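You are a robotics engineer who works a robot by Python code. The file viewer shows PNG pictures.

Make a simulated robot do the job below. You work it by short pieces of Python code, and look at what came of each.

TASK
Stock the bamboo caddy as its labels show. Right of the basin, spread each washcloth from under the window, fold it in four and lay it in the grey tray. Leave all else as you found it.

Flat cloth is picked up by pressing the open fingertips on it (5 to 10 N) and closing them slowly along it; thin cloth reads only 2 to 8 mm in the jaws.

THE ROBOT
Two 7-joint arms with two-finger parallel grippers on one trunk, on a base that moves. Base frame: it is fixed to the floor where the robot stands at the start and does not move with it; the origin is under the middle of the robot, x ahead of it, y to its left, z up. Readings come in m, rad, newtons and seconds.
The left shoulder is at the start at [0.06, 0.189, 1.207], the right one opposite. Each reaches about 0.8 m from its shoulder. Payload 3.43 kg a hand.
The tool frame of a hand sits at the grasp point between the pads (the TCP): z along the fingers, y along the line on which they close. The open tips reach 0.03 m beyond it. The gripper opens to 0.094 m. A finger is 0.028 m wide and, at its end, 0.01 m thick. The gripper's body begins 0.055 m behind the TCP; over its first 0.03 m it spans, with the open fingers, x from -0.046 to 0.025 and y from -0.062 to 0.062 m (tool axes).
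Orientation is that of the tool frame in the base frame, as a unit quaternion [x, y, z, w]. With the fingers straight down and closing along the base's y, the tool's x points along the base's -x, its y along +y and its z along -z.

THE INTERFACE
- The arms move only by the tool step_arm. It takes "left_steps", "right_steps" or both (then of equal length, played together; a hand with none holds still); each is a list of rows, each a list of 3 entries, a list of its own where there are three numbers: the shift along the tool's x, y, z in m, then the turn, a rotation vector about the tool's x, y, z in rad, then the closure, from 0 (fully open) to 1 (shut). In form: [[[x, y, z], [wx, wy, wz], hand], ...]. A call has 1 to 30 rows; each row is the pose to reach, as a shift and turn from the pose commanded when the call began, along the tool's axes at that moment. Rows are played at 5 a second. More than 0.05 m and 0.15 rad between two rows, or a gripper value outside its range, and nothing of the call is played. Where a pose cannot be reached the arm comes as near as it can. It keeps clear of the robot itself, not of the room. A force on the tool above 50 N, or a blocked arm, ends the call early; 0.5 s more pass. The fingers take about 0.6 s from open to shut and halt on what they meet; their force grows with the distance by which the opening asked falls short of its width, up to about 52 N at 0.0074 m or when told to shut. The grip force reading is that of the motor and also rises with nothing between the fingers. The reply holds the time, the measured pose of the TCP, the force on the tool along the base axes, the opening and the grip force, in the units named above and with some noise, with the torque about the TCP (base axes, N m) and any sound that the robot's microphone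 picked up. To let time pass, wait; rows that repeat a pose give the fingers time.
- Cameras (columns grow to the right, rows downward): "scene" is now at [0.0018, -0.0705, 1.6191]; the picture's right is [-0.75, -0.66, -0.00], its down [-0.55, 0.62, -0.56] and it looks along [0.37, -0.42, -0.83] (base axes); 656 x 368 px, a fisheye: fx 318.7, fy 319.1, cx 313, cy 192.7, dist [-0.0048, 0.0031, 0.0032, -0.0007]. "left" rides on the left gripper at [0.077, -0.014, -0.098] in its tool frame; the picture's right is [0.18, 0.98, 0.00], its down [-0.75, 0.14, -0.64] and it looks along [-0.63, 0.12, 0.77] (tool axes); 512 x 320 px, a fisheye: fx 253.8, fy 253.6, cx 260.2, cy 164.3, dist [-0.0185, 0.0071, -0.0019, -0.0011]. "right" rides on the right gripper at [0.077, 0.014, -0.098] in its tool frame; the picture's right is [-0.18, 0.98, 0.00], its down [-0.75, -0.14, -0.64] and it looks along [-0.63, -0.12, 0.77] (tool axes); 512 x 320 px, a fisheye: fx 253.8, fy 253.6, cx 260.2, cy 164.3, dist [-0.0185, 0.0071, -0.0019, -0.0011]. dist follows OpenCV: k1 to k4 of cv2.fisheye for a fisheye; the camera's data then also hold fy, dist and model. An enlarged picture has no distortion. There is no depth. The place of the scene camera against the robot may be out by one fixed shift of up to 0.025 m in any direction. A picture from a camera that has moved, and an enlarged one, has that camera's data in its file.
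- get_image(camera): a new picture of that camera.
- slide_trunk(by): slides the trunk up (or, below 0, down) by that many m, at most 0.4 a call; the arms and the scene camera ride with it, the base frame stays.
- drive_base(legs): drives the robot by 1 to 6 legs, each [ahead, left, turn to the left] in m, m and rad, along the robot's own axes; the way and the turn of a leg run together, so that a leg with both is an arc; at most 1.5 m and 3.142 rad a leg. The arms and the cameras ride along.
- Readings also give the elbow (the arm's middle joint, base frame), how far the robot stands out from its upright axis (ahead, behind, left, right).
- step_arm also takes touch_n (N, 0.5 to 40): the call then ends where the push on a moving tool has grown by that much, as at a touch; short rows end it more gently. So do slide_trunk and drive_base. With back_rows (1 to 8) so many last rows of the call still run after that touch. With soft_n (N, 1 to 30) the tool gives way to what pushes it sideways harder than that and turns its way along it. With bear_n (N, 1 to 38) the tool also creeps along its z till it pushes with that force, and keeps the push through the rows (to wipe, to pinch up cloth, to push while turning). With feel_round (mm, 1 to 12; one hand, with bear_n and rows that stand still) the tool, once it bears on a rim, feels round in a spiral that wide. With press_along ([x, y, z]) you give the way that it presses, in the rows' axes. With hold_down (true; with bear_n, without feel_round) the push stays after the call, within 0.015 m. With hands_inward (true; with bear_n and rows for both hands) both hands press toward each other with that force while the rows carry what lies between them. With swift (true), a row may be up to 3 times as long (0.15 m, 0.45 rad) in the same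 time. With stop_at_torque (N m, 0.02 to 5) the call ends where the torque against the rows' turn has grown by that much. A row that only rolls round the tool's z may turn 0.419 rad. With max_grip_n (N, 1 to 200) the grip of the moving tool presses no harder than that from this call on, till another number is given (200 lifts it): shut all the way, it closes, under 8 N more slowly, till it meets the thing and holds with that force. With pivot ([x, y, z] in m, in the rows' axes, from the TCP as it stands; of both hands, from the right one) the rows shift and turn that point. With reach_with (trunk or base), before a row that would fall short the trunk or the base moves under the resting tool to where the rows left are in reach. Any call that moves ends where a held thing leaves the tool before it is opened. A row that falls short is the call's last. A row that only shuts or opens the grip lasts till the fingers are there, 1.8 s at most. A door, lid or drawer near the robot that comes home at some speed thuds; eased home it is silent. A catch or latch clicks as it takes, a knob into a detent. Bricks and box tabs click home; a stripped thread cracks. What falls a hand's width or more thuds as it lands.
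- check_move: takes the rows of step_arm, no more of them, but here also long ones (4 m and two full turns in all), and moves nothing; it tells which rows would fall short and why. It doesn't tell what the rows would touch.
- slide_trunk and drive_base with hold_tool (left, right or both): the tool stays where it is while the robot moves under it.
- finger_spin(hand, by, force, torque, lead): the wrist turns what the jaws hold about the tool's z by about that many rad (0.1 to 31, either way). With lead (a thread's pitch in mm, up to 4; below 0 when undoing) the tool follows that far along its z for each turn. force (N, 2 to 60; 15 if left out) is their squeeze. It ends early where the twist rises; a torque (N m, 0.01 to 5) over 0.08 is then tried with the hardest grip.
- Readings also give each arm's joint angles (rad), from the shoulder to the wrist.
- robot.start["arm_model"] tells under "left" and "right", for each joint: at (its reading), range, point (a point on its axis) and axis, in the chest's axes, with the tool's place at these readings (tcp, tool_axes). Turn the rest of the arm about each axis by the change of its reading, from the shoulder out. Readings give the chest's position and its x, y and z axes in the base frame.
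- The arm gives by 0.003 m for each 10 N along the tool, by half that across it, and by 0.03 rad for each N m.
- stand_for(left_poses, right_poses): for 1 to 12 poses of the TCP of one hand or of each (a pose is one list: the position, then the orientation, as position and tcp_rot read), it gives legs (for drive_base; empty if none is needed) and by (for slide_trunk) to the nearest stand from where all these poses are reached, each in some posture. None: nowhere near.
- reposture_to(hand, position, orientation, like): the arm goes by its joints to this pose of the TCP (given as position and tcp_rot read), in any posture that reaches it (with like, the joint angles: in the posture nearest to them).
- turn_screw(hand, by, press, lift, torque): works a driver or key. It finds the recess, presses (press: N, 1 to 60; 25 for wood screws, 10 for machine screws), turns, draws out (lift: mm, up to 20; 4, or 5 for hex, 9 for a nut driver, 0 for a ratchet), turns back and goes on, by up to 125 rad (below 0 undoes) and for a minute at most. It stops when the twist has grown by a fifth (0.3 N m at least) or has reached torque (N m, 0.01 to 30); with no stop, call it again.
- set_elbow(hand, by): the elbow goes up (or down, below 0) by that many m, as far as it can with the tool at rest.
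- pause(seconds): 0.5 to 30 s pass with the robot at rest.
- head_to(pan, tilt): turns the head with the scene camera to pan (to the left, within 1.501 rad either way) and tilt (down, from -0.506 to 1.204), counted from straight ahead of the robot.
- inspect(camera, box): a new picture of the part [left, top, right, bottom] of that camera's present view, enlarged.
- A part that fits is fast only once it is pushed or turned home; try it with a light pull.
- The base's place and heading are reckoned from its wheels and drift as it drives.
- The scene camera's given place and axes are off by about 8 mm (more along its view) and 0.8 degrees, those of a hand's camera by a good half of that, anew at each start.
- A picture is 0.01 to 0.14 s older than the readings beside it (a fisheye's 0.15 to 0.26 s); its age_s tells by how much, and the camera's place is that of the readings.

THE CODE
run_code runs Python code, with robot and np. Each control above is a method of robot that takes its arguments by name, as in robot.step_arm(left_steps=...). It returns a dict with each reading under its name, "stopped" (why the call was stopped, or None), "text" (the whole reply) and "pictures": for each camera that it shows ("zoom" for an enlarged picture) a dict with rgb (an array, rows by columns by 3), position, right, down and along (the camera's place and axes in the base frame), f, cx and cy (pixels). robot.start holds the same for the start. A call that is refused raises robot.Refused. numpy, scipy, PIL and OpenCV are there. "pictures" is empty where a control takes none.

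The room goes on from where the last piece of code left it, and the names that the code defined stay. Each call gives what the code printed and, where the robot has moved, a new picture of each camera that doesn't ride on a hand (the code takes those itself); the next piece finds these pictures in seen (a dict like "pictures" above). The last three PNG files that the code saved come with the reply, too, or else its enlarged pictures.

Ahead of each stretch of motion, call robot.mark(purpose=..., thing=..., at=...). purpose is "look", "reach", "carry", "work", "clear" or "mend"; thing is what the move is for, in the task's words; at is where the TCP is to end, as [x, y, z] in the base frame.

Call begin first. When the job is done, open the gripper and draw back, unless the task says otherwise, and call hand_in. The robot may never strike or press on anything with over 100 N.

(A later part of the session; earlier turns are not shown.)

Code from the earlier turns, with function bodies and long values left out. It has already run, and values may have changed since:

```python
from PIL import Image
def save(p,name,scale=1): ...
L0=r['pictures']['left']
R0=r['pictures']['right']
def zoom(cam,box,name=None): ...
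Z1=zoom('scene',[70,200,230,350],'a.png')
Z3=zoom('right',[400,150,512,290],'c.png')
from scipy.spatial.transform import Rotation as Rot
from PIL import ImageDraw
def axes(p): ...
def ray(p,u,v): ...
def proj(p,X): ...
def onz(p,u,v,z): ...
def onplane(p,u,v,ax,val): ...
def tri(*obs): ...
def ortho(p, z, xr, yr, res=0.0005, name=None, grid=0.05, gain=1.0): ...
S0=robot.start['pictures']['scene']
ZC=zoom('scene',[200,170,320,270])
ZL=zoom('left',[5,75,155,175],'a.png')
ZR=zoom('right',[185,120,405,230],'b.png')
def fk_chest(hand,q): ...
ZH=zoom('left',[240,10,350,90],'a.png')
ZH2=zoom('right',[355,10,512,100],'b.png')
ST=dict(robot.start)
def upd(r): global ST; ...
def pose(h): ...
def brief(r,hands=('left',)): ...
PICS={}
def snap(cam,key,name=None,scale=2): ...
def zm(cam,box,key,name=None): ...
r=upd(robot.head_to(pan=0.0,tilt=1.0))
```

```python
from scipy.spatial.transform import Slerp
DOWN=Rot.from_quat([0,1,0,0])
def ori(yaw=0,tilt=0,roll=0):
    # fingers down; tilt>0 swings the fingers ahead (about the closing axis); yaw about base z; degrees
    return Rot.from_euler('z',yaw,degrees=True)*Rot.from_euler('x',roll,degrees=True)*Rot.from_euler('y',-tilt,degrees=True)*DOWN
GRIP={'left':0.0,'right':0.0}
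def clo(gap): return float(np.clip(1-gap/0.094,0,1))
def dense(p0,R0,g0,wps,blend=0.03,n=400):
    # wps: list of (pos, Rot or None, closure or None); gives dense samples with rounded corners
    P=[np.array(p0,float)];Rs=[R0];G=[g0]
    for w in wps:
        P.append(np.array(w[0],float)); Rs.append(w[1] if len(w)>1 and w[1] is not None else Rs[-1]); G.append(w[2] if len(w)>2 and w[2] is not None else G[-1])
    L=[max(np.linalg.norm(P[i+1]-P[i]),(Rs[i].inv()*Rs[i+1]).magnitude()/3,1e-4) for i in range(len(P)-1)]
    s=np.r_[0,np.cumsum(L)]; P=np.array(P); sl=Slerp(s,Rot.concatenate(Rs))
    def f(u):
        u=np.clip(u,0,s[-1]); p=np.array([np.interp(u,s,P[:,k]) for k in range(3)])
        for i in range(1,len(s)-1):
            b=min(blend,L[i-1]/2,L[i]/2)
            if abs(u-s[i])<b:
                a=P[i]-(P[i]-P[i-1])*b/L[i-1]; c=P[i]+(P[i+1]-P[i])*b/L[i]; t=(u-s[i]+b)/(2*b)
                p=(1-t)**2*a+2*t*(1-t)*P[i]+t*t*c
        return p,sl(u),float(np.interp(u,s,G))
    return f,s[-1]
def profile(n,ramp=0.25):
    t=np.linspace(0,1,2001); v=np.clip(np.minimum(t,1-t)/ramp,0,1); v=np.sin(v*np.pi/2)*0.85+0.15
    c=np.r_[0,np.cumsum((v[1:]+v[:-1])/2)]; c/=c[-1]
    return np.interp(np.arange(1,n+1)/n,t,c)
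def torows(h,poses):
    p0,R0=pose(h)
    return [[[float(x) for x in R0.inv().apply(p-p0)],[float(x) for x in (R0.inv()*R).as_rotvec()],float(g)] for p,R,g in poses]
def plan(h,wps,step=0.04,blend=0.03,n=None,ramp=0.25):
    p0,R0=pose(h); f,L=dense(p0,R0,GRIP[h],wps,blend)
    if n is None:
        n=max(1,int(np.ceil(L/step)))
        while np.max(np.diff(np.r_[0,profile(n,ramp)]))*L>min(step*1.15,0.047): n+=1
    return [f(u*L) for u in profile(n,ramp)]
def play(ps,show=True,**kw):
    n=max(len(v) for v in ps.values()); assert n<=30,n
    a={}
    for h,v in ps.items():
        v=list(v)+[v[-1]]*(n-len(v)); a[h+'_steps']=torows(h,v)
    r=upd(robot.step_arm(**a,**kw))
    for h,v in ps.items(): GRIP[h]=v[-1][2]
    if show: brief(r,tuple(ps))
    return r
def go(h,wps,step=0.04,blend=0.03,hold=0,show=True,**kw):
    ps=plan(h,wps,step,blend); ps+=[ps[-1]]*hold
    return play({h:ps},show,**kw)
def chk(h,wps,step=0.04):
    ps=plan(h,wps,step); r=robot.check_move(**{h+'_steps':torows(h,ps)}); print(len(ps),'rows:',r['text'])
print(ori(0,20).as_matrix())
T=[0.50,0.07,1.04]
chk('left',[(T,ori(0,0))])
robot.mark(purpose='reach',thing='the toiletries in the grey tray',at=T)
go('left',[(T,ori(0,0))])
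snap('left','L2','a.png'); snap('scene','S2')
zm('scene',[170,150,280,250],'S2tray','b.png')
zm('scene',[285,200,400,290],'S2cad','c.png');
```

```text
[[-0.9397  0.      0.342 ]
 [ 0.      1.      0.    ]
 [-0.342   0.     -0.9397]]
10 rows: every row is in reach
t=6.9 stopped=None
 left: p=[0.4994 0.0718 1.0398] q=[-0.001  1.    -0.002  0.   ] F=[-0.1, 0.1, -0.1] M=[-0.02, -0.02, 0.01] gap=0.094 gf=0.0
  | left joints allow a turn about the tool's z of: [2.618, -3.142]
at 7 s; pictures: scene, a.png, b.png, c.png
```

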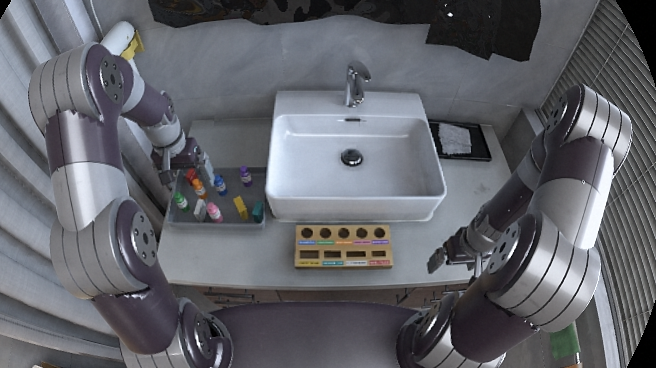

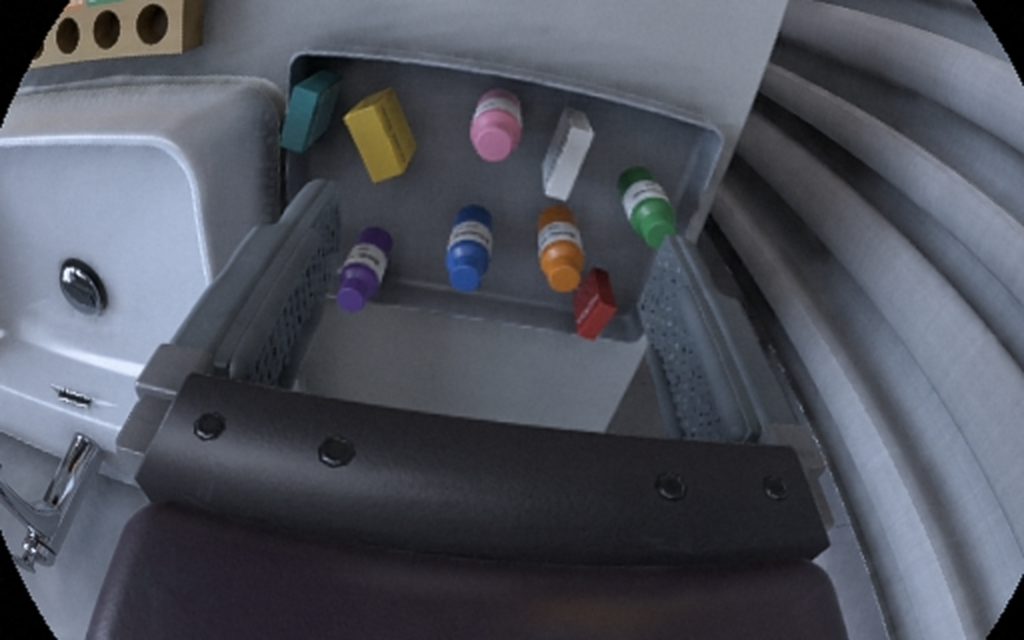

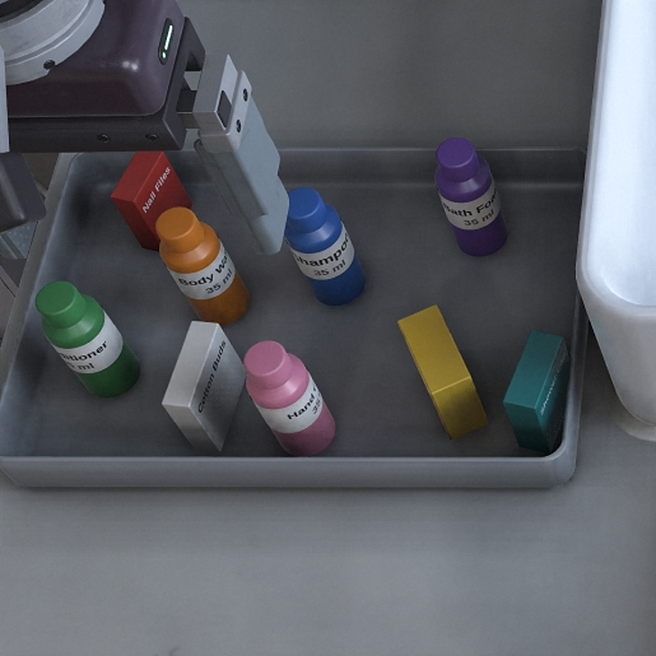

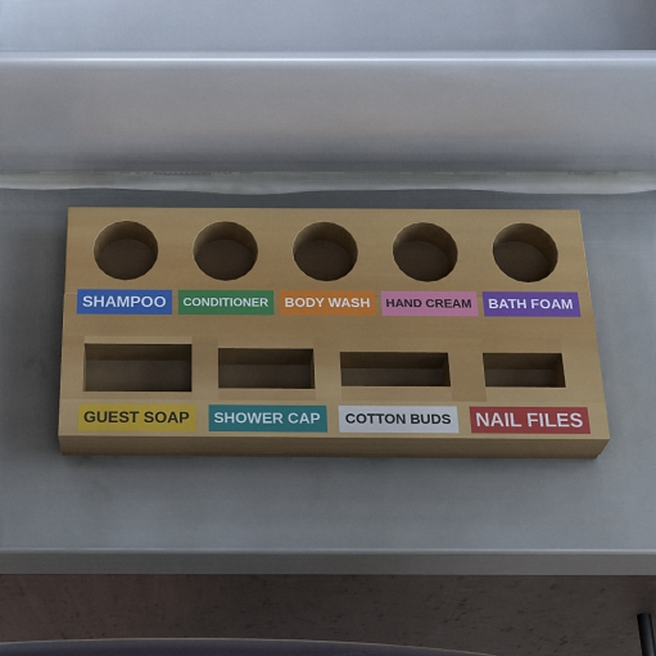

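```python
zm('left',[130,20,260,160],'L2a','a.png')
zm('left',[225,35,365,175],'L2b','b.png')
zm('left',[15,0,115,100],'L2c','c.png');
```

```text
at 7 s; pictures: a.png, b.png, c.png
```

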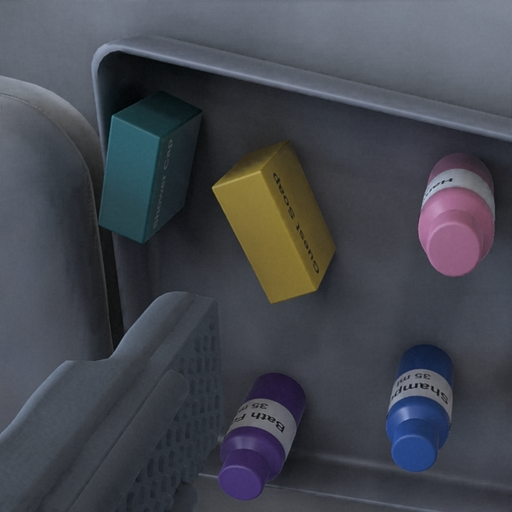

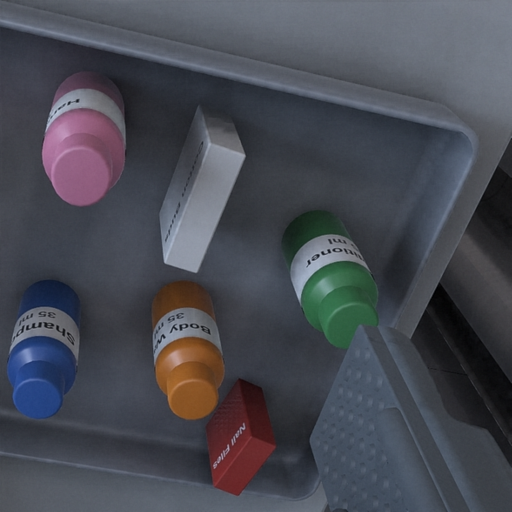

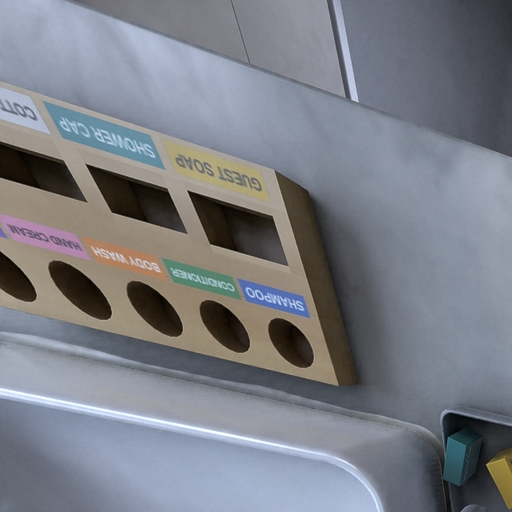

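```python
save(PICS['L1a'],'a.png',2); save(PICS['L1b'],'b.png',2); save(PICS['S2cad'],'c.png',2)
```

```text
at 7 s; pictures: a.png, b.png, c.png
```

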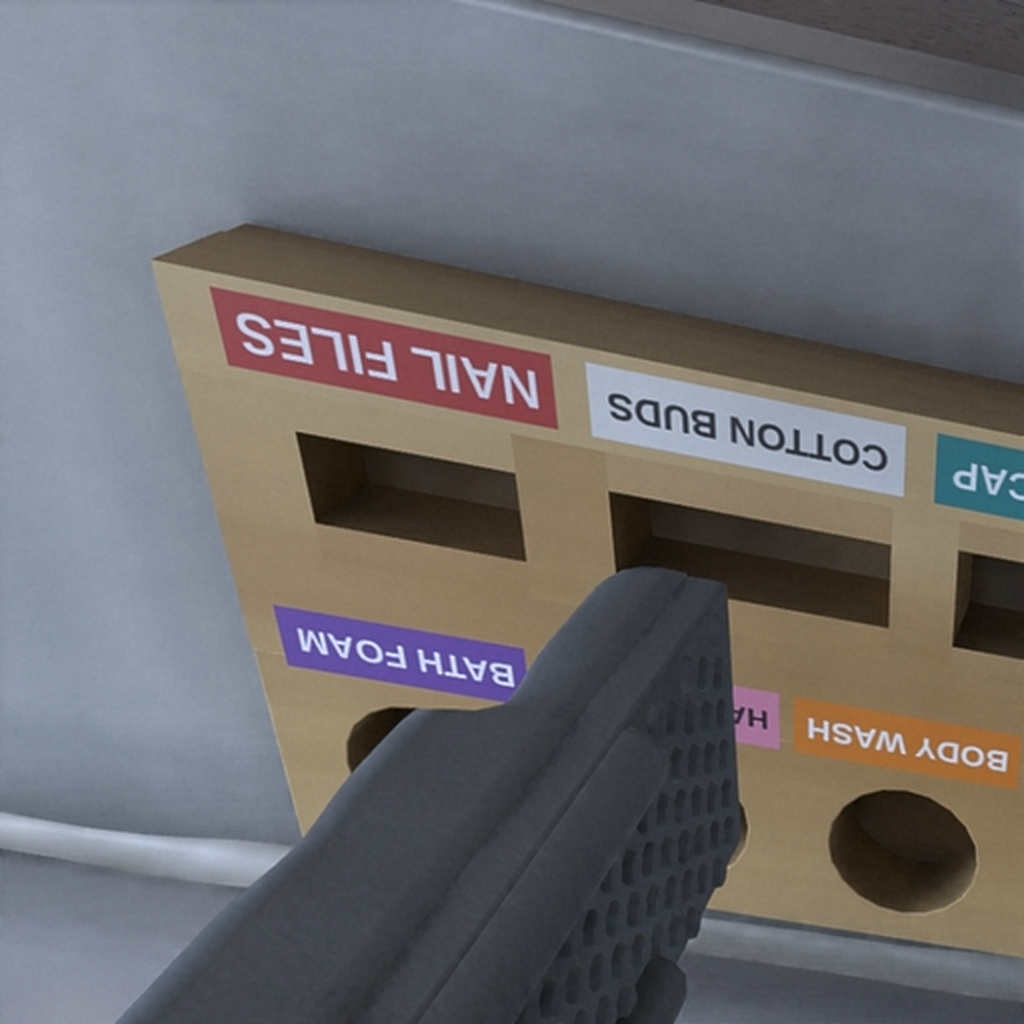

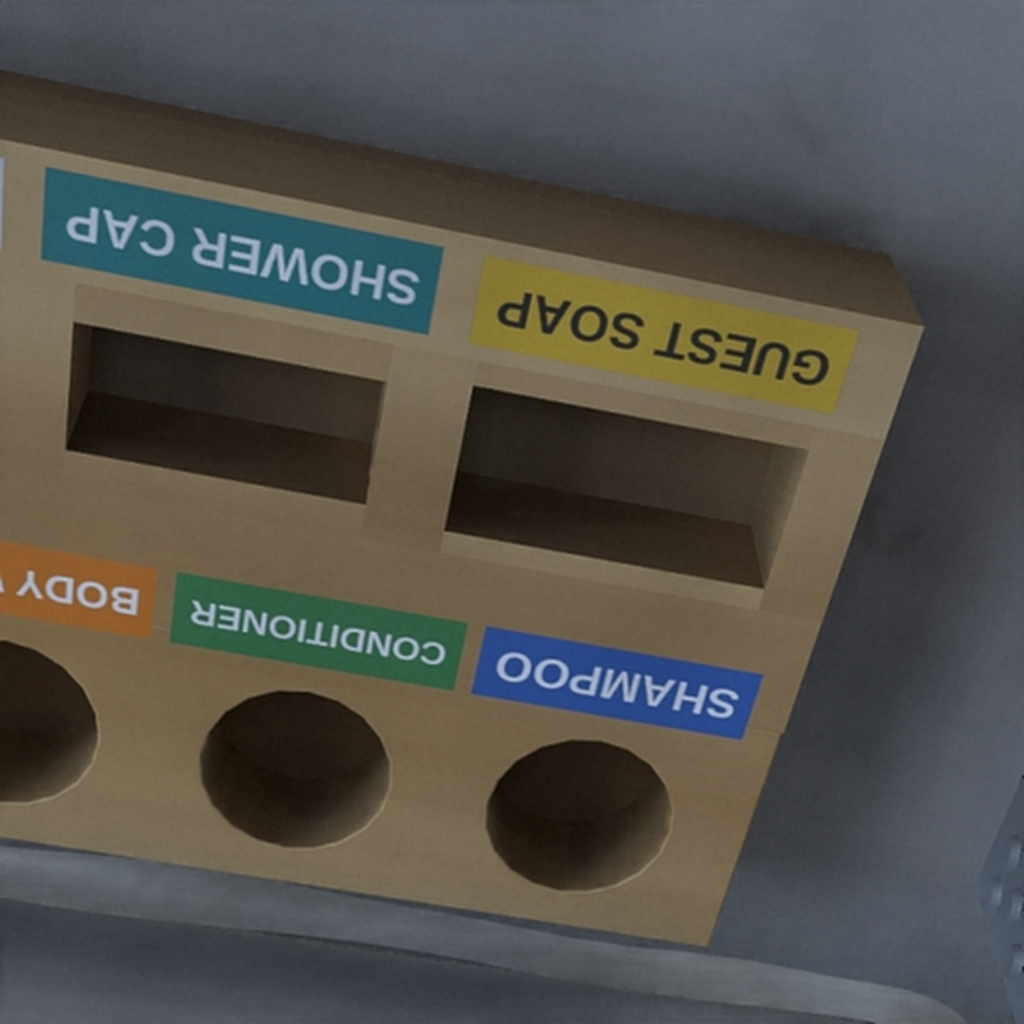

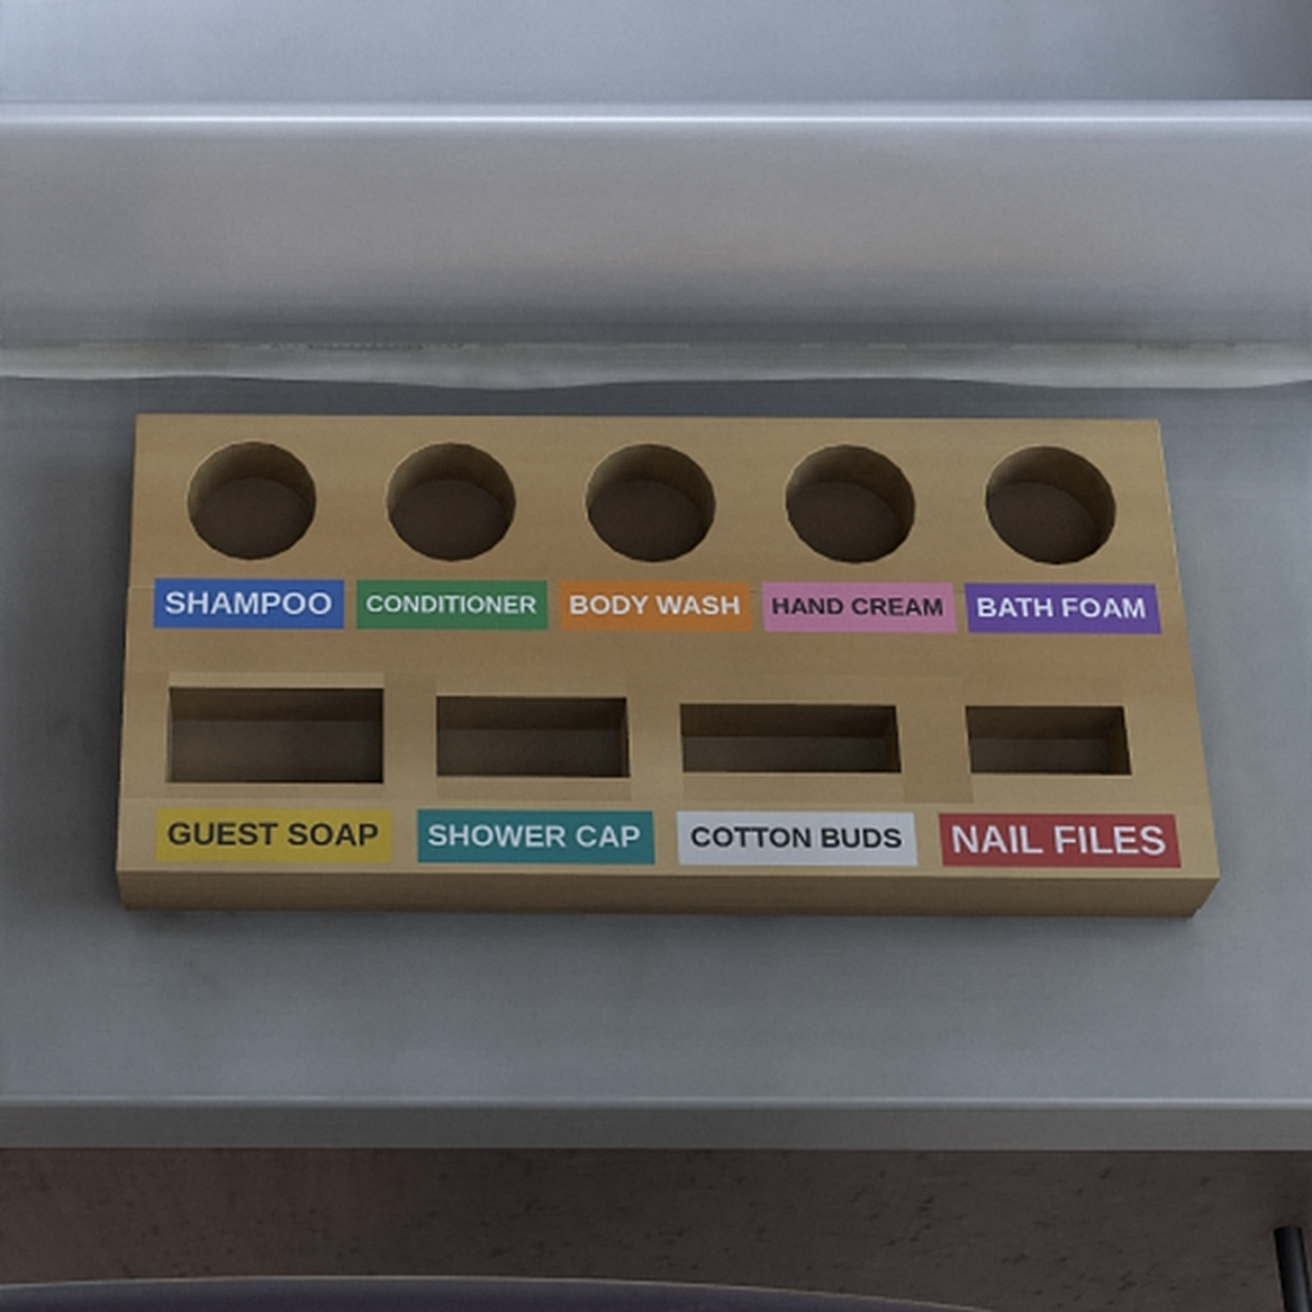

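```python
from scipy.optimize import least_squares
for k,p,c in (('ZL',ZL,'left'),('ZR',ZR,'right'),('ZC',ZC,'scene'),('Z1',Z1,'scene'),('Z3',Z3,'right')):
    p=dict(p); p['cam']=c; p['st']={kk:v for kk,v in robot.start.items() if kk not in('text','pictures','arm_model')}; PICS[k]=p
OBS=[]
def add(key,station,scale,**pts):
    for n,(u,v) in pts.items(): OBS.append((key,station,n,u/scale-(0.25 if scale==2 else 0),v/scale-(0.25 if scale==2 else 0)))
add('S2cad','S2',2,cad_BL=(136,414),cad_BR=(1159,420),cad_FL=(116,870),cad_FR=(1220,878),b_FL=(124,909),b_FR=(1194,916),soap_BL=(169,687),soap_BR=(383,688),soap_FL=(165,782),soap_FR=(383,783),cap_BL=(436,696),cap_BR=(627,697),cap_FL=(437,776),cap_FR=(630,777),buds_BL=(680,704),buds_BR=(896,705),buds_FL=(682,772),buds_FR=(902,773),nail_BL=(965,706),nail_BR=(1123,707),nail_FL=(971,773),nail_FR=(1132,774),h0=(252,500),h1=(451,501),h2=(651,502),h3=(850,503),h4=(1051,504))
add('L1a','L1',2,cad_FR=(151,260),b_FR=(246,223),nail_FR=(296,432),nail_FL=(517,474),nail_BR=(315,522),nail_BL=(526,561),buds_FR=(610,491),buds_FL=(891,546),buds_BL=(889,627),cap_FR=(959,551),cap_BR=(953,647),h2=(903,851))
add('L1b','L1',2,cap_FR=(74,322),cap_FL=(386,381),cap_BR=(66,450),cap_BL=(366,504),soap_FR=(475,385),soap_FL=(808,449),soap_BR=(444,531),soap_BL=(764,588),cad_FL=(924,325),b_FL=(890,253),cad_BL=(708,946),h0=(579,815),h1=(296,769))
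add('L2c','L2',1,cad_FL=(274,169),b_FL=(308,191),cad_BL=(338,386),soap_FR=(186,190),soap_FL=(272,216),soap_BR=(210,243),soap_BL=(289,266),cap_FR=(85,163),cap_FL=(167,189),cap_BR=(111,212),cap_BL=(186,234),buds_FL=(64,161),buds_BL=(87,202),h0=(291,342),h1=(225,326),h2=(155,308),h3=(80,290))
add('R1cad','R1',1,cad_FL=(496,174),cad_BL=(357,334),soap_FR=(351,226),soap_FL=(447,214),soap_BR=(326,262),soap_BL=(414,251),cap_FR=(248,245),cap_FL=(324,234),cap_BR=(233,273),cap_BL=(306,263),buds_FR=(140,263),buds_FL=(223,251),buds_BR=(133,285),buds_BL=(213,274),nail_FR=(56,276),nail_FL=(115,267),nail_BR=(53,295),nail_BL=(111,288),h0=(337,314),h1=(262,323),h2=(192,332),h3=(123,341))
add('S2tray','S2',1,t_green=(57,297),t_orange=(176,222),t_blue=(305,202),t_pink=(265,357),t_purple=(456,152),y_BL=(398,321),y_BR=(436,305),y_FR=(471,376),y_FL=(433,391),e_BL=(532,331),e_BR=(564,335),e_FR=(536,408),e_FL=(503,403),w_BL=(191,321),w_BR=(218,323),w_FR=(190,406),w_FL=(163,404),r_FL=(111,194),r_FR=(136,203))
add('L2a','L2',1,t_pink=(454,249),t_blue=(414,452),t_purple=(241,482),y_FR=(212,188),y_FL=(260,171),y_BL=(317,290),y_BR=(271,303),e_FR=(112,115),e_FL=(160,137),e_BL=(142,242),e_BR=(98,224))
add('L2b','L2',1,t_pink=(80,176),t_blue=(37,398),t_orange=(193,398),t_green=(352,324),w_FR=(211,143),w_FL=(245,155),w_BL=(197,272),w_BR=(164,262),r_FR=(251,435),r_FL=(276,445),r_BL=(238,495),r_BR=(213,486))
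add('ZL','L0',1,cad_FR=(79,190),b_FR=(125,180),cad_FL=(474,260),b_FL=(487,244),cap_FR=(313,259),cap_FL=(377,269),cap_BR=(322,282),cap_BL=(385,291),nail_FR=(134,231),nail_FL=(192,239),buds_FR=(219,245),buds_FL=(295,257),h4=(206,312),h3=(272,322),h2=(335,331),cad_BR=(184,328))
add('ZR','R0',1,cad_FR=(26,243),b_FR=(36,214),cad_FL=(483,183),b_FL=(461,155),cap_FR=(259,243),cap_BR=(261,267),nail_FR=(66,270),nail_FL=(127,263),buds_FR=(154,258),buds_FL=(238,248),buds_BL=(241,271),buds_BR=(157,279),nail_BL=(132,282),nail_BR=(73,289))
def group(n):
    if n.split('_')[0] in('cad','soap','cap','buds','nail') or n[0]=='h': return 'top'
    return n.split('_')[0]
CAL={c:np.zeros(6) for c in('left','right','scene')}
def corr(p,c6,s6=None,b3=None):
    A=axes(p); U,_,Vt=np.linalg.svd(A); A=U@Vt
    pos=np.array(p['position'])+A.T@c6[:3]; A=(A.T@Rot.from_rotvec(c6[3:]).as_matrix()).T
    if s6 is not None:
        c=np.array(p['st'][p['cam']+'_position']) if p['cam']!='scene' else pos
        Rs=Rot.from_rotvec(s6[3:]).as_matrix(); pos=c+Rs@(pos-c)+s6[:3]; A=A@Rs.T
    if b3 is not None:
        Rb=Rot.from_rotvec([0,0,b3[2]]).as_matrix(); pos=Rb@pos+[b3[0],b3[1],0]; A=A@Rb.T
    q=dict(p); q['position']=pos; q['right'],q['down'],q['along']=A; return q
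def BA(extra=None,verbose=True):
    global PT,SE
    names=sorted({o[2] for o in OBS}); groups=sorted({group(n) for n in names}); sts=sorted({o[1] for o in OBS})
    z0={g:0.85 for g in groups}; z0.update(top=0.82,b=0.79)
    x0=[CAL[c] for c in CAL]+[np.zeros(6)]*len(sts)+[np.zeros(3)]+[np.array([z0[g] for g in groups])]
    for n in names:
        o=[o for o in OBS if o[2]==n][0]; x0.append(onz(PICS[o[0]],o[3],o[4],z0[group(n)])[:2])
    x0=np.concatenate(x0); keys=sorted({(o[0],o[1]) for o in OBS})
    idx={k:[(names.index(o[2]),o[3],o[4]) for o in OBS if o[0]==k[0]] for k in keys}
    gi=[groups.index(group(n)) for n in names]
    def unpack(x):
        cal={c:x[6*i:6*i+6] for i,c in enumerate(CAL)}; i=18
        se={s:x[i+6*j:i+6*j+6] for j,s in enumerate(sts)}; i+=6*len(sts)
        b=x[i:i+3]; i+=3; zs=x[i:i+len(groups)]; i+=len(groups)
        return cal,se,b,np.c_[x[i:].reshape(-1,2),zs[gi]]
    def res(x,rep=False):
        cal,se,b,P=unpack(x); out=[]
        for k,s in keys:
            p=PICS[k]; q=corr(p,cal[p['cam']],se[s],b if s.endswith('0') and len(s)==2 else None); I=np.array(idx[(k,s)])
            e=proj(q,P[I[:,0].astype(int)])-I[:,1:]; out.append(e.ravel()/1.0)
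            if rep: print(k,'rms',np.sqrt((e**2).mean()).round(2),[(names[int(i)],ee.round(1)) for i,ee in zip(I[:,0],e) if np.abs(ee).max()>2])
        for c in cal: out.append(cal[c]/(np.r_[[0.015]*3,[0.01]*3] if c=='scene' else np.r_[[0.003]*3,[0.006]*3]))
        for s in se: out.append(se[s]/(np.r_[[0.001]*3,[0.002]*3] if s[0]!='R' else np.r_[[0.002]*3,[0.004]*3]))
        out.append(b/[0.008,0.008,0.008])
        if extra: out.append(extra(cal,dict(zip(names,P))))
        return np.concatenate(out)
    sol=least_squares(res,x0,loss='soft_l1',f_scale=2,x_scale=0.01)
    cal,se,b,P=unpack(sol.x)
    if verbose:
        res(sol.x,True); print(cal,b); print(se)
    CAL.update(cal); PT=dict(zip(names,P)); SE=se
BA()
for n,v in PT.items(): print(n,v)
```

```text
L1a rms 0.36 []
L1b rms 0.36 []
L2a rms 0.45 []
L2b rms 0.47 []
L2c rms 0.55 []
R1cad rms 0.8 [('soap_FL', array([-2.3, -0.1])), ('nail_BL', array([-2.3, -0.1]))]
S2cad rms 0.37 []
S2tray rms 0.71 []
ZL rms 0.61 []
ZR rms 0.73 [('buds_BL', array([-0.5, -2.2]))]
{'left': array([ 0.0013,  0.0034,  0.002 ,  0.0008,  0.0128, -0.0027]), 'right': array([-0.0023, -0.0026, -0.0021,  0.0049, -0.0077,  0.0053]), 'scene': array([ 0.0071,  0.001 ,  0.0159, -0.006 , -0.0033,  0.0075])} [-0.0017  0.0008  0.0034]
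{'L0': array([0.0003, 0.0001, 0.0001, 0.0002, 0.0001, 0.0009]), 'L1': array([ 0.0005, -0.    , -0.0001,  0.0007, -0.0006, -0.0001]), 'L2': array([-0.0004,  0.0001,  0.0001, -0.0004,  0.0009,  0.    ]), 'R0': array([-0.0015, -0.0005,  0.0002, -0.0003,  0.0016, -0.001 ]), 'R1': array([-0.0002, -0.0002, -0.0002,  0.0002, -0.0001, -0.0023]), 'S2': array([ 0.    , -0.    , -0.0001,  0.0003,  0.0002, -0.0002])}
b_FL [ 0.3702 -0.1711  0.78  ]
b_FR [ 0.3672 -0.4314  0.78  ]
buds_BL [ 0.4111 -0.3068  0.8094]
buds_BR [ 0.4105 -0.3595  0.8094]
buds_FL [ 0.394  -0.3066  0.8094]
buds_FR [ 0.3932 -0.3588  0.8094]
cad_BL [ 0.4901 -0.1728  0.8094]
cad_BR [ 0.4864 -0.4332  0.8094]
cad_FL [ 0.37   -0.1709  0.8094]
cad_FR [ 0.3668 -0.4315  0.8094]
cap_BL [ 0.4134 -0.2477  0.8094]
cap_BR [ 0.4128 -0.294   0.8094]
cap_FL [ 0.3931 -0.2475  0.8094]
cap_FR [ 0.3924 -0.2936  0.8094]
e_BL [ 0.5542 -0.0607  0.834 ]
e_BR [ 0.5507 -0.0776  0.834 ]
e_FL [ 0.5121 -0.0498  0.834 ]
e_FR [ 0.5083 -0.0668  0.834 ]
h0 [ 0.4652 -0.2022  0.8094]
h1 [ 0.4648 -0.2524  0.8094]
h2 [ 0.4641 -0.3026  0.8094]
h3 [ 0.4638 -0.3528  0.8094]
h4 [ 0.4632 -0.4033  0.8094]
nail_BL [ 0.41   -0.3759  0.8094]
nail_BR [ 0.4095 -0.4144  0.8094]
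nail_FL [ 0.393  -0.3756  0.8094]
nail_FR [ 0.3927 -0.4142  0.8094]
r_BL [0.6805 0.1729 0.8289]
r_BR [0.677  0.1584 0.8289]
r_FL [0.6459 0.1823 0.8289]
r_FR [0.6412 0.1677 0.8289]
soap_BL [ 0.4162 -0.1825  0.8094]
soap_BR [ 0.4155 -0.2348  0.8094]
soap_FL [ 0.3917 -0.182   0.8094]
soap_FR [ 0.391  -0.2342  0.8094]
t_blue [0.6167 0.0618 0.8629]
t_green [0.5583 0.1785 0.8629]
t_orange [0.6042 0.1264 0.8629]
t_pink [0.5222 0.0651 0.8629]
t_purple [ 0.6491 -0.0156  0.8629]
w_BL [0.562  0.1197 0.8327]
w_BR [0.5605 0.1052 0.8327]
w_FL [0.5127 0.125  0.8327]
w_FR [0.5112 0.1111 0.8327]
y_BL [0.5608 0.0107 0.834 ]
y_BR [ 0.5705 -0.0085  0.834 ]
y_FL [ 0.5176 -0.0131  0.834 ]
y_FR [ 0.5272 -0.0316  0.834 ]
at 7 s; pictures: none, as the robot has not moved
```

```python
def C(p):
    if isinstance(p,str): p=PICS[p]
    return corr(p,CAL[p['cam']])
def tpose(p,h=None):
    h=h or p['cam']; return np.array(p['st'][h+'_position']),Rot.from_quat(p['st'][h+'_tcp_rot'])
def intool(p):
    q=C(p); t,R=tpose(q); Ri=R.inv()
    q['position']=Ri.apply(q['position']-t)
    for k in('right','down','along'): q[k]=Ri.apply(q[k])
    return q
def overlay(p,lines,name,scale=1,gain=1.0,raw=False):
    q=p if raw else C(p); I=Image.fromarray(np.clip(np.asarray(q['rgb'])*gain,0,255).astype(np.uint8))
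    I=I.resize((int(I.width*scale),int(I.height*scale)),Image.LANCZOS); D=ImageDraw.Draw(I)
    for L,col in lines:
        uv=(proj(q,np.array(L))+0.5)*scale-0.5
        if len(uv)==1: D.ellipse([uv[0,0]-2,uv[0,1]-2,uv[0,0]+2,uv[0,1]+2],outline=col)
        else: D.line([tuple(x) for x in uv],fill=col)
    I.save(name)
zm('left',[100,75,200,195],'F1'); zm('left',[300,105,410,225],'F2')
fl=[]
for s in(-1,1):
    fl.append(([[0.014,s*0.047,-0.03],[0.014,s*0.047,0.03],[-0.014,s*0.047,0.03],[-0.014,s*0.047,-0.03]],'yellow'))
    fl.append(([[0,s*0.047,0]],'red'))
overlay(intool('F1'),fl,'a.png',2,1.5,True); overlay(intool('F2'),fl,'b.png',2,1.5,True)
print(intool('F1')['position'])
def circ(c,r,z=None,n=40):
    c=np.array(c,float); 
    if z is not None: c=np.r_[c[:2],z]
    a=np.linspace(0,2*np.pi,n+1); return c+np.c_[r*np.cos(a),r*np.sin(a),0*a]
ls=[]
for k in('blue','green','orange','pink','purple'):
    c=PT['t_'+k]; ls+=[(circ(c,0.0095),'yellow'),(circ(c,0.0145,0.845),'cyan'),(circ(c,0.0145,0.784),'white')]
overlay('S2tray',ls,'c.png',2,1.3)
```

```text
[ 0.0728 -0.0128 -0.0987]
at 7 s; pictures: a.png, b.png, c.png
```

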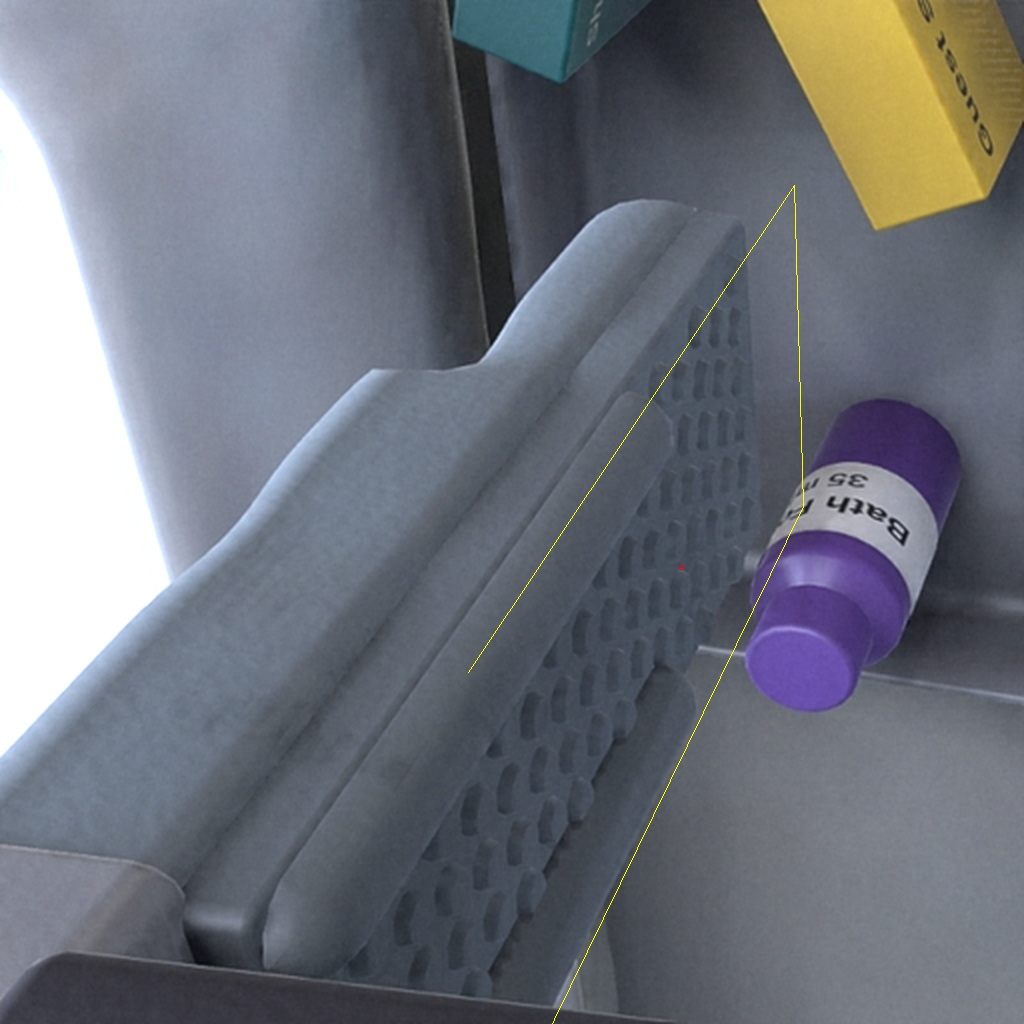

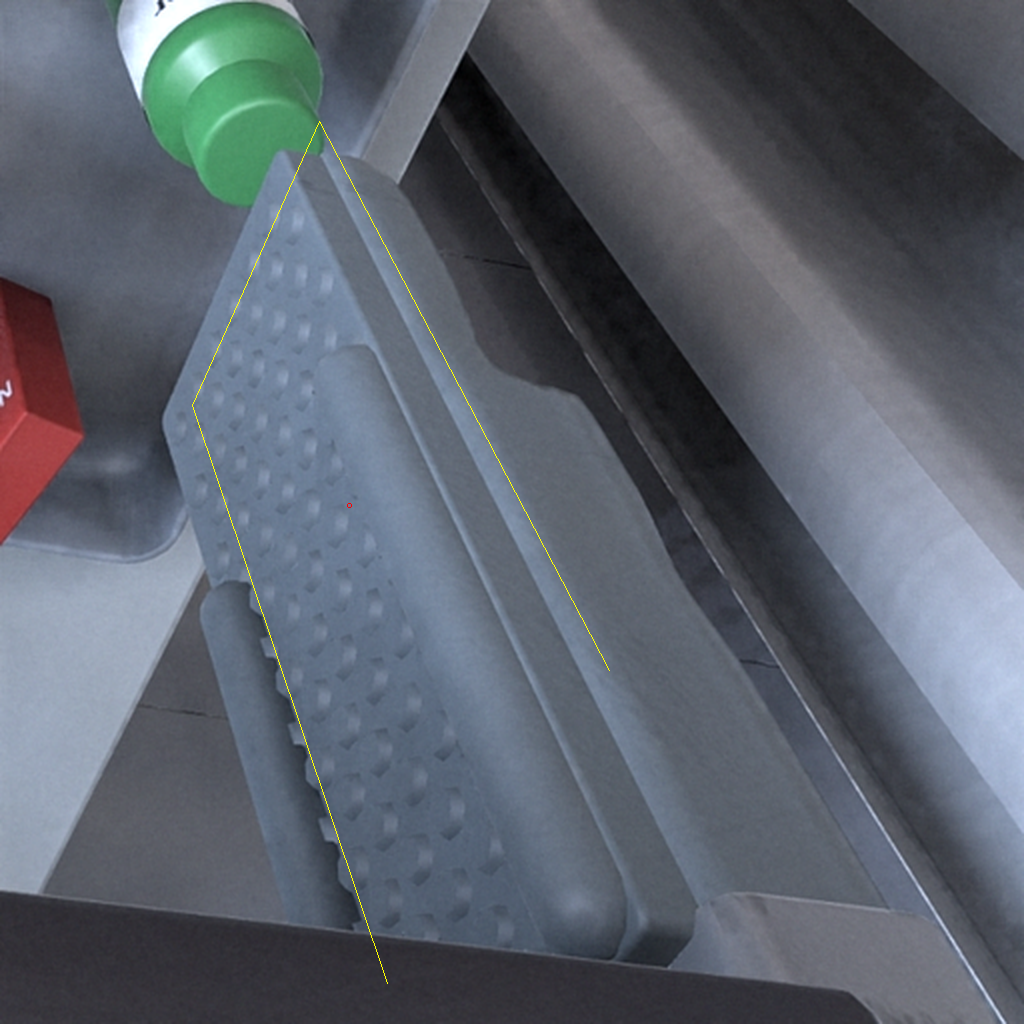

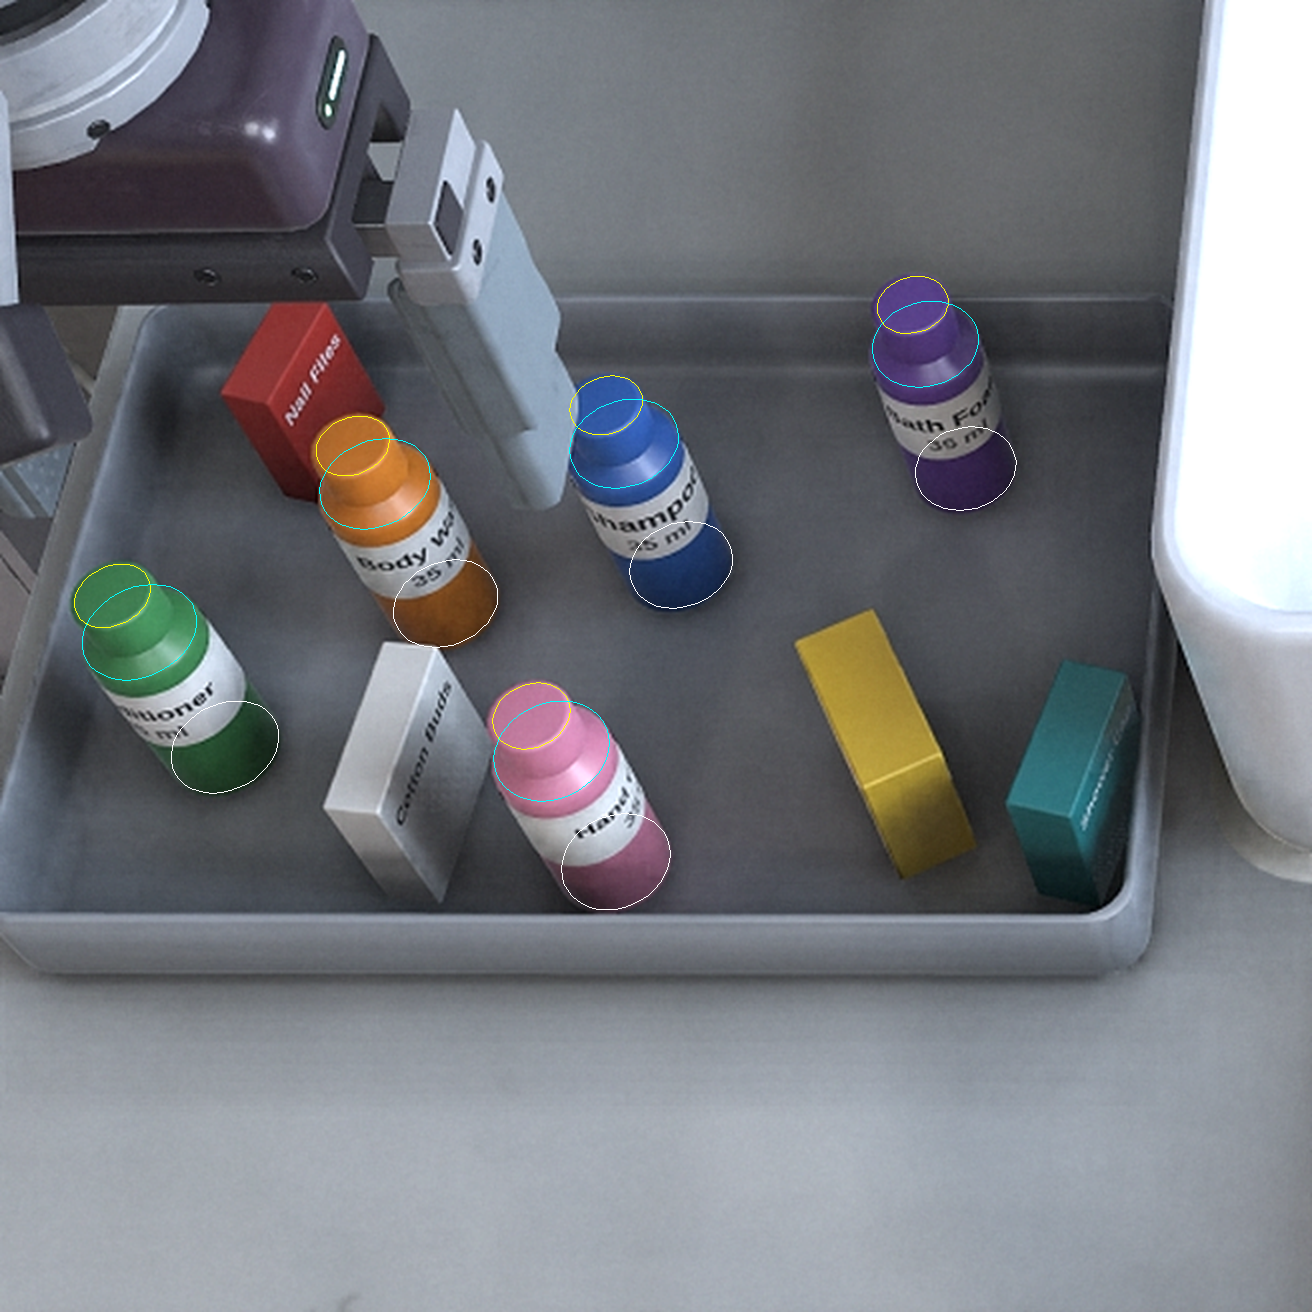

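```python
FING={'left':[('F1',[0.0135,-0.047,0.03],(744,205)),('F1',[-0.0135,-0.047,0.03],(762,530)),('F2',[0.0135,0.047,0.03],(283,138)),('F2',[-0.0135,0.047,0.03],(161,420))]}
def extra(cal,P):
    out=[]
    for h in FING:
        for k,X,uv in FING[h]:
            p=PICS[k]; q=corr(p,cal[h]); t,R=tpose(p)
            out.append((proj(q,t+R.apply(X))-np.array(uv)/2)/1.5)
    return np.concatenate(out)
BA(extra); print(extra(CAL,PT)*1.5)
print(intool('F1')['position'])
for n in('cad_BL','cad_FR','b_FL','h0','h4','t_blue','t_green','t_pink','e_FL','y_FL','r_FL'): print(n,PT[n])
zm('scene',[240,150,330,240],'S2bas','a.png')
zm('left',[30,20,170,160],'L2bas','b.png')
zm('right',[400,130,512,260],'R1bas','c.png');
```

```text
L1a rms 0.36 []
L1b rms 0.36 []
L2a rms 0.45 []
L2b rms 0.47 []
L2c rms 0.55 []
R1cad rms 0.81 [('soap_FL', array([-2.4, -0.1])), ('nail_BL', array([-2.3, -0.1]))]
S2cad rms 0.37 []
S2tray rms 0.71 []
ZL rms 0.6 []
ZR rms 0.73 [('buds_BL', array([-0.5, -2.2]))]
{'left': array([ 0.0045,  0.0019,  0.0034,  0.0017,  0.0121, -0.0009]), 'right': array([-0.0005, -0.005 , -0.0017,  0.0058, -0.0077,  0.0062]), 'scene': array([ 0.0042,  0.0026,  0.0166, -0.0067, -0.0029,  0.0089])} [-0.0017  0.0011  0.0035]
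{'L0': array([ 0.0003,  0.0001,  0.0002, -0.    , -0.    ,  0.0009]), 'L1': array([ 0.0002, -0.0002, -0.0001,  0.0005, -0.0005,  0.0002]), 'L2': array([-0.0001,  0.0001,  0.0001, -0.0006,  0.0005,  0.0004]), 'R0': array([-0.0015, -0.0002,  0.    , -0.0001,  0.0017, -0.0011]), 'R1': array([-0.0004,  0.0003, -0.0005, -0.0001, -0.0002, -0.0027]), 'S2': array([ 0.    , -0.    , -0.0001,  0.0003,  0.0003, -0.0002])}
[ 0.375   1.6228 -1.1031 -5.3597 -0.1729  2.3847  1.0824 -1.2275]
[ 0.0735 -0.0097 -0.0967]
cad_BL [ 0.4891 -0.1701  0.8069]
cad_FR [ 0.3653 -0.4289  0.8069]
b_FL [ 0.3691 -0.1682  0.7775]
h0 [ 0.4642 -0.1995  0.8069]
h4 [ 0.4619 -0.4007  0.8069]
t_blue [0.6162 0.0646 0.8604]
t_green [0.5579 0.1816 0.8604]
t_pink [0.5217 0.068  0.8604]
e_FL [ 0.5114 -0.047   0.8315]
y_FL [ 0.5169 -0.0103  0.8315]
r_FL [0.6455 0.1851 0.8265]
at 7 s; pictures: a.png, b.png, c.png
```

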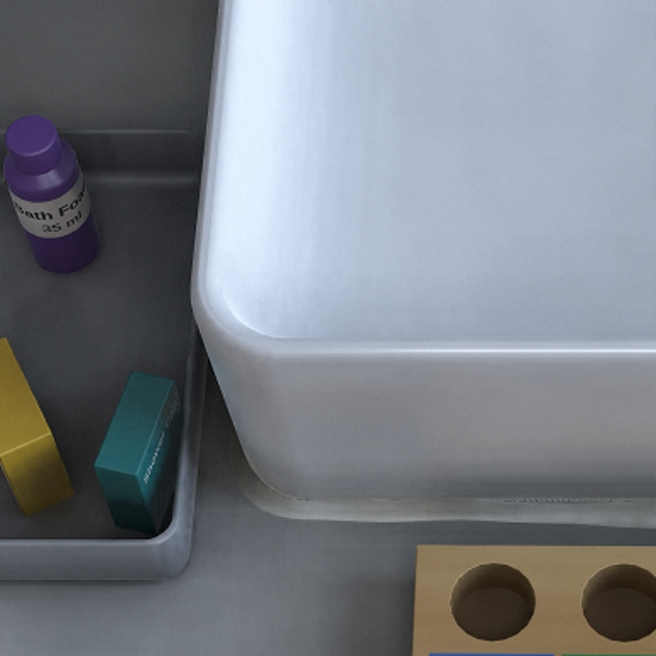

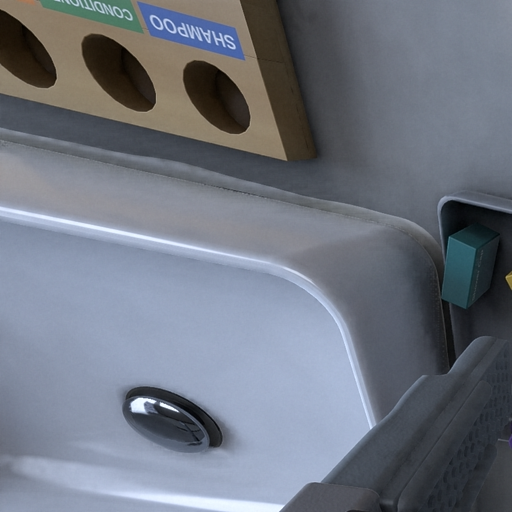

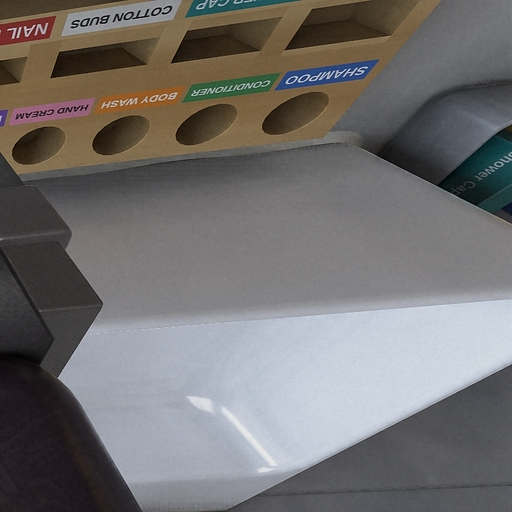

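```python
for z in (0.90,0.92,0.93,0.94,0.95):
    print(z,'front: S',onz(C('S2bas'),450,346,z),'L',onz(C('L2bas'),150,243,z),'R',onz(C('R1bas'),250,319,z),'| left: S',onz(C('S2bas'),200,230,z),'L',onz(C('L2bas'),366,385,z))
print('foot',onz(C('S2bas'),450,500,0.78),onz(C('L2bas'),200,183,0.78),onz(C('L2bas'),445,320,0.78))
# tray rim
for z in (0.80,0.81,0.82):
    print(z,'front',onz(C('S2tray'),300,458,z),onz(C('L2a'),300,77,z),'right',onz(C('S2tray'),574,380,z),onz(C('L2a'),100,150,z),'left',onz(C('S2tray'),30,290,z),onz(C('L2b'),440,240,z),'back',onz(C('S2tray'),400,149,z),onz(C('L2a'),400,503,z))
BOX={}
for k,n in (('y','soap'),('e','cap'),('w','buds'),('r','nail')):
    c=[PT[k+'_'+s] for s in('FL','FR','BR','BL')]; ctr=np.mean(c,0); d=(c[2]+c[3]-c[0]-c[1])/2; w=(c[0]+c[3]-c[1]-c[2])/2
    s=[PT[n+'_'+s] for s in('FL','FR','BR','BL')]; sd=(s[0]+s[3]-s[1]-s[2])/2; sw=(s[2]+s[3]-s[0]-s[1])/2
    BOX[n]=dict(c=ctr,yaw=np.degrees(np.arctan2(d[1],d[0])),L=np.linalg.norm(d),W=np.linalg.norm(w),slot=np.mean(s,0),sL=np.linalg.norm(sd),sW=np.linalg.norm(sw),syaw=np.degrees(np.arctan2(sd[1],sd[0])))
    print(n,{a:np.round(b,4) for a,b in BOX[n].items()})
print('box bottoms',onplane(C('S2tray'),221,451,0,PT['w_FR'][0]),onplane(C('S2tray'),452,439,0,PT['y_FL'][0]),onplane(C('S2tray'),488,424,0,PT['y_FR'][0]))
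print('slot floor',onplane(C('S2cad'),276/2,720/2,0,PT['soap_BL'][0]-0.0003),onplane(C('L1b'),600/2,498/2,0,PT['soap_BL'][0]-0.0003),onplane(C('S2cad'),651/2,480/2,0,PT['h2'][0]+0.016))
```

```text
0.9 front: S [ 0.5227 -0.1861  0.9   ] L [ 0.522  -0.1857  0.9   ] R [ 0.5343 -0.2635  0.9   ] | left: S [ 0.5743 -0.0918  0.9   ] L [ 0.5877 -0.0988  0.9   ]
0.92 front: S [ 0.5106 -0.1871  0.92  ] L [ 0.5139 -0.1648  0.92  ] R [ 0.493 -0.3    0.92 ] | left: S [ 0.5607 -0.0955  0.92  ] L [ 0.574  -0.0852  0.92  ]
0.93 front: S [ 0.5045 -0.1876  0.93  ] L [ 0.5098 -0.1543  0.93  ] R [ 0.4724 -0.3183  0.93  ] | left: S [ 0.5538 -0.0973  0.93  ] L [ 0.5671 -0.0784  0.93  ]
0.94 front: S [ 0.4984 -0.188   0.94  ] L [ 0.5057 -0.1438  0.94  ] R [ 0.4517 -0.3365  0.94  ] | left: S [ 0.547  -0.0991  0.94  ] L [ 0.5603 -0.0716  0.94  ]
0.95 front: S [ 0.4923 -0.1885  0.95  ] L [ 0.5017 -0.1333  0.95  ] R [ 0.4311 -0.3548  0.95  ] | left: S [ 0.5402 -0.101   0.95  ] L [ 0.5535 -0.0648  0.95  ]
foot [ 0.5225 -0.1815  0.78  ] [ 0.5205 -0.2543  0.78  ] [ 0.5894 -0.0971  0.78  ]
0.8 front [0.4959 0.063  0.8   ] [ 0.4876 -0.0017  0.8   ] right [ 0.5412 -0.0766  0.8   ] [ 0.5307 -0.0836  0.8   ] left [0.6007 0.23   0.8   ] [0.5397 0.2307 0.8   ] back [0.6961 0.0371 0.8   ] [0.6953 0.0621 0.8   ]
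0.81 front [0.4909 0.0595 0.81  ] [0.4857 0.0002 0.81  ] right [ 0.5356 -0.0784  0.81  ] [ 0.5276 -0.0793  0.81  ] left [0.5944 0.2244 0.81  ] [0.5363 0.2257 0.81  ] back [0.6886 0.0339 0.81  ] [0.6873 0.0621 0.81  ]
0.82 front [0.4859 0.0559 0.82  ] [0.4839 0.0021 0.82  ] right [ 0.5301 -0.0802  0.82  ] [ 0.5245 -0.0749  0.82  ] left [0.5881 0.2188 0.82  ] [0.5329 0.2207 0.82  ] back [0.6811 0.0306 0.82  ] [0.6793 0.0621 0.82  ]
soap {'c': array([ 0.5434, -0.0078,  0.8315]), 'yaw': np.float64(28.423), 'L': np.float64(0.0492), 'W': np.float64(0.0212), 'slot': array([ 0.4025, -0.2055,  0.8069]), 'sL': np.float64(0.0524), 'sW': np.float64(0.0245), 'syaw': np.float64(89.1311)}
cap {'c': array([ 0.5305, -0.0609,  0.8315]), 'yaw': np.float64(-14.5338), 'L': np.float64(0.0436), 'W': np.float64(0.0174), 'slot': array([ 0.4017, -0.2679,  0.8069]), 'sL': np.float64(0.0463), 'sW': np.float64(0.0203), 'syaw': np.float64(89.1179)}
buds {'c': array([0.5361, 0.1182, 0.8302]), 'yaw': np.float64(-6.5859), 'L': np.float64(0.0497), 'W': np.float64(0.0143), 'slot': array([ 0.4009, -0.3302,  0.8069]), 'sL': np.float64(0.0525), 'sW': np.float64(0.0172), 'syaw': np.float64(89.0903)}
nail {'c': array([0.6607, 0.1731, 0.8265]), 'yaw': np.float64(-14.9651), 'L': np.float64(0.0364), 'W': np.float64(0.0151), 'slot': array([ 0.3999, -0.3924,  0.8069]), 'sL': np.float64(0.0386), 'sW': np.float64(0.0169), 'syaw': np.float64(89.3177)}
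box bottoms [0.5106 0.1135 0.7794] [ 0.5169 -0.0099  0.7794] [ 0.5265 -0.0281  0.7781]
slot floor [ 0.4149 -0.2057  0.785 ] [ 0.4149 -0.2055  0.7847] [ 0.4789 -0.3027  0.7871]
at 7 s; pictures: none, as the robot has not moved
```

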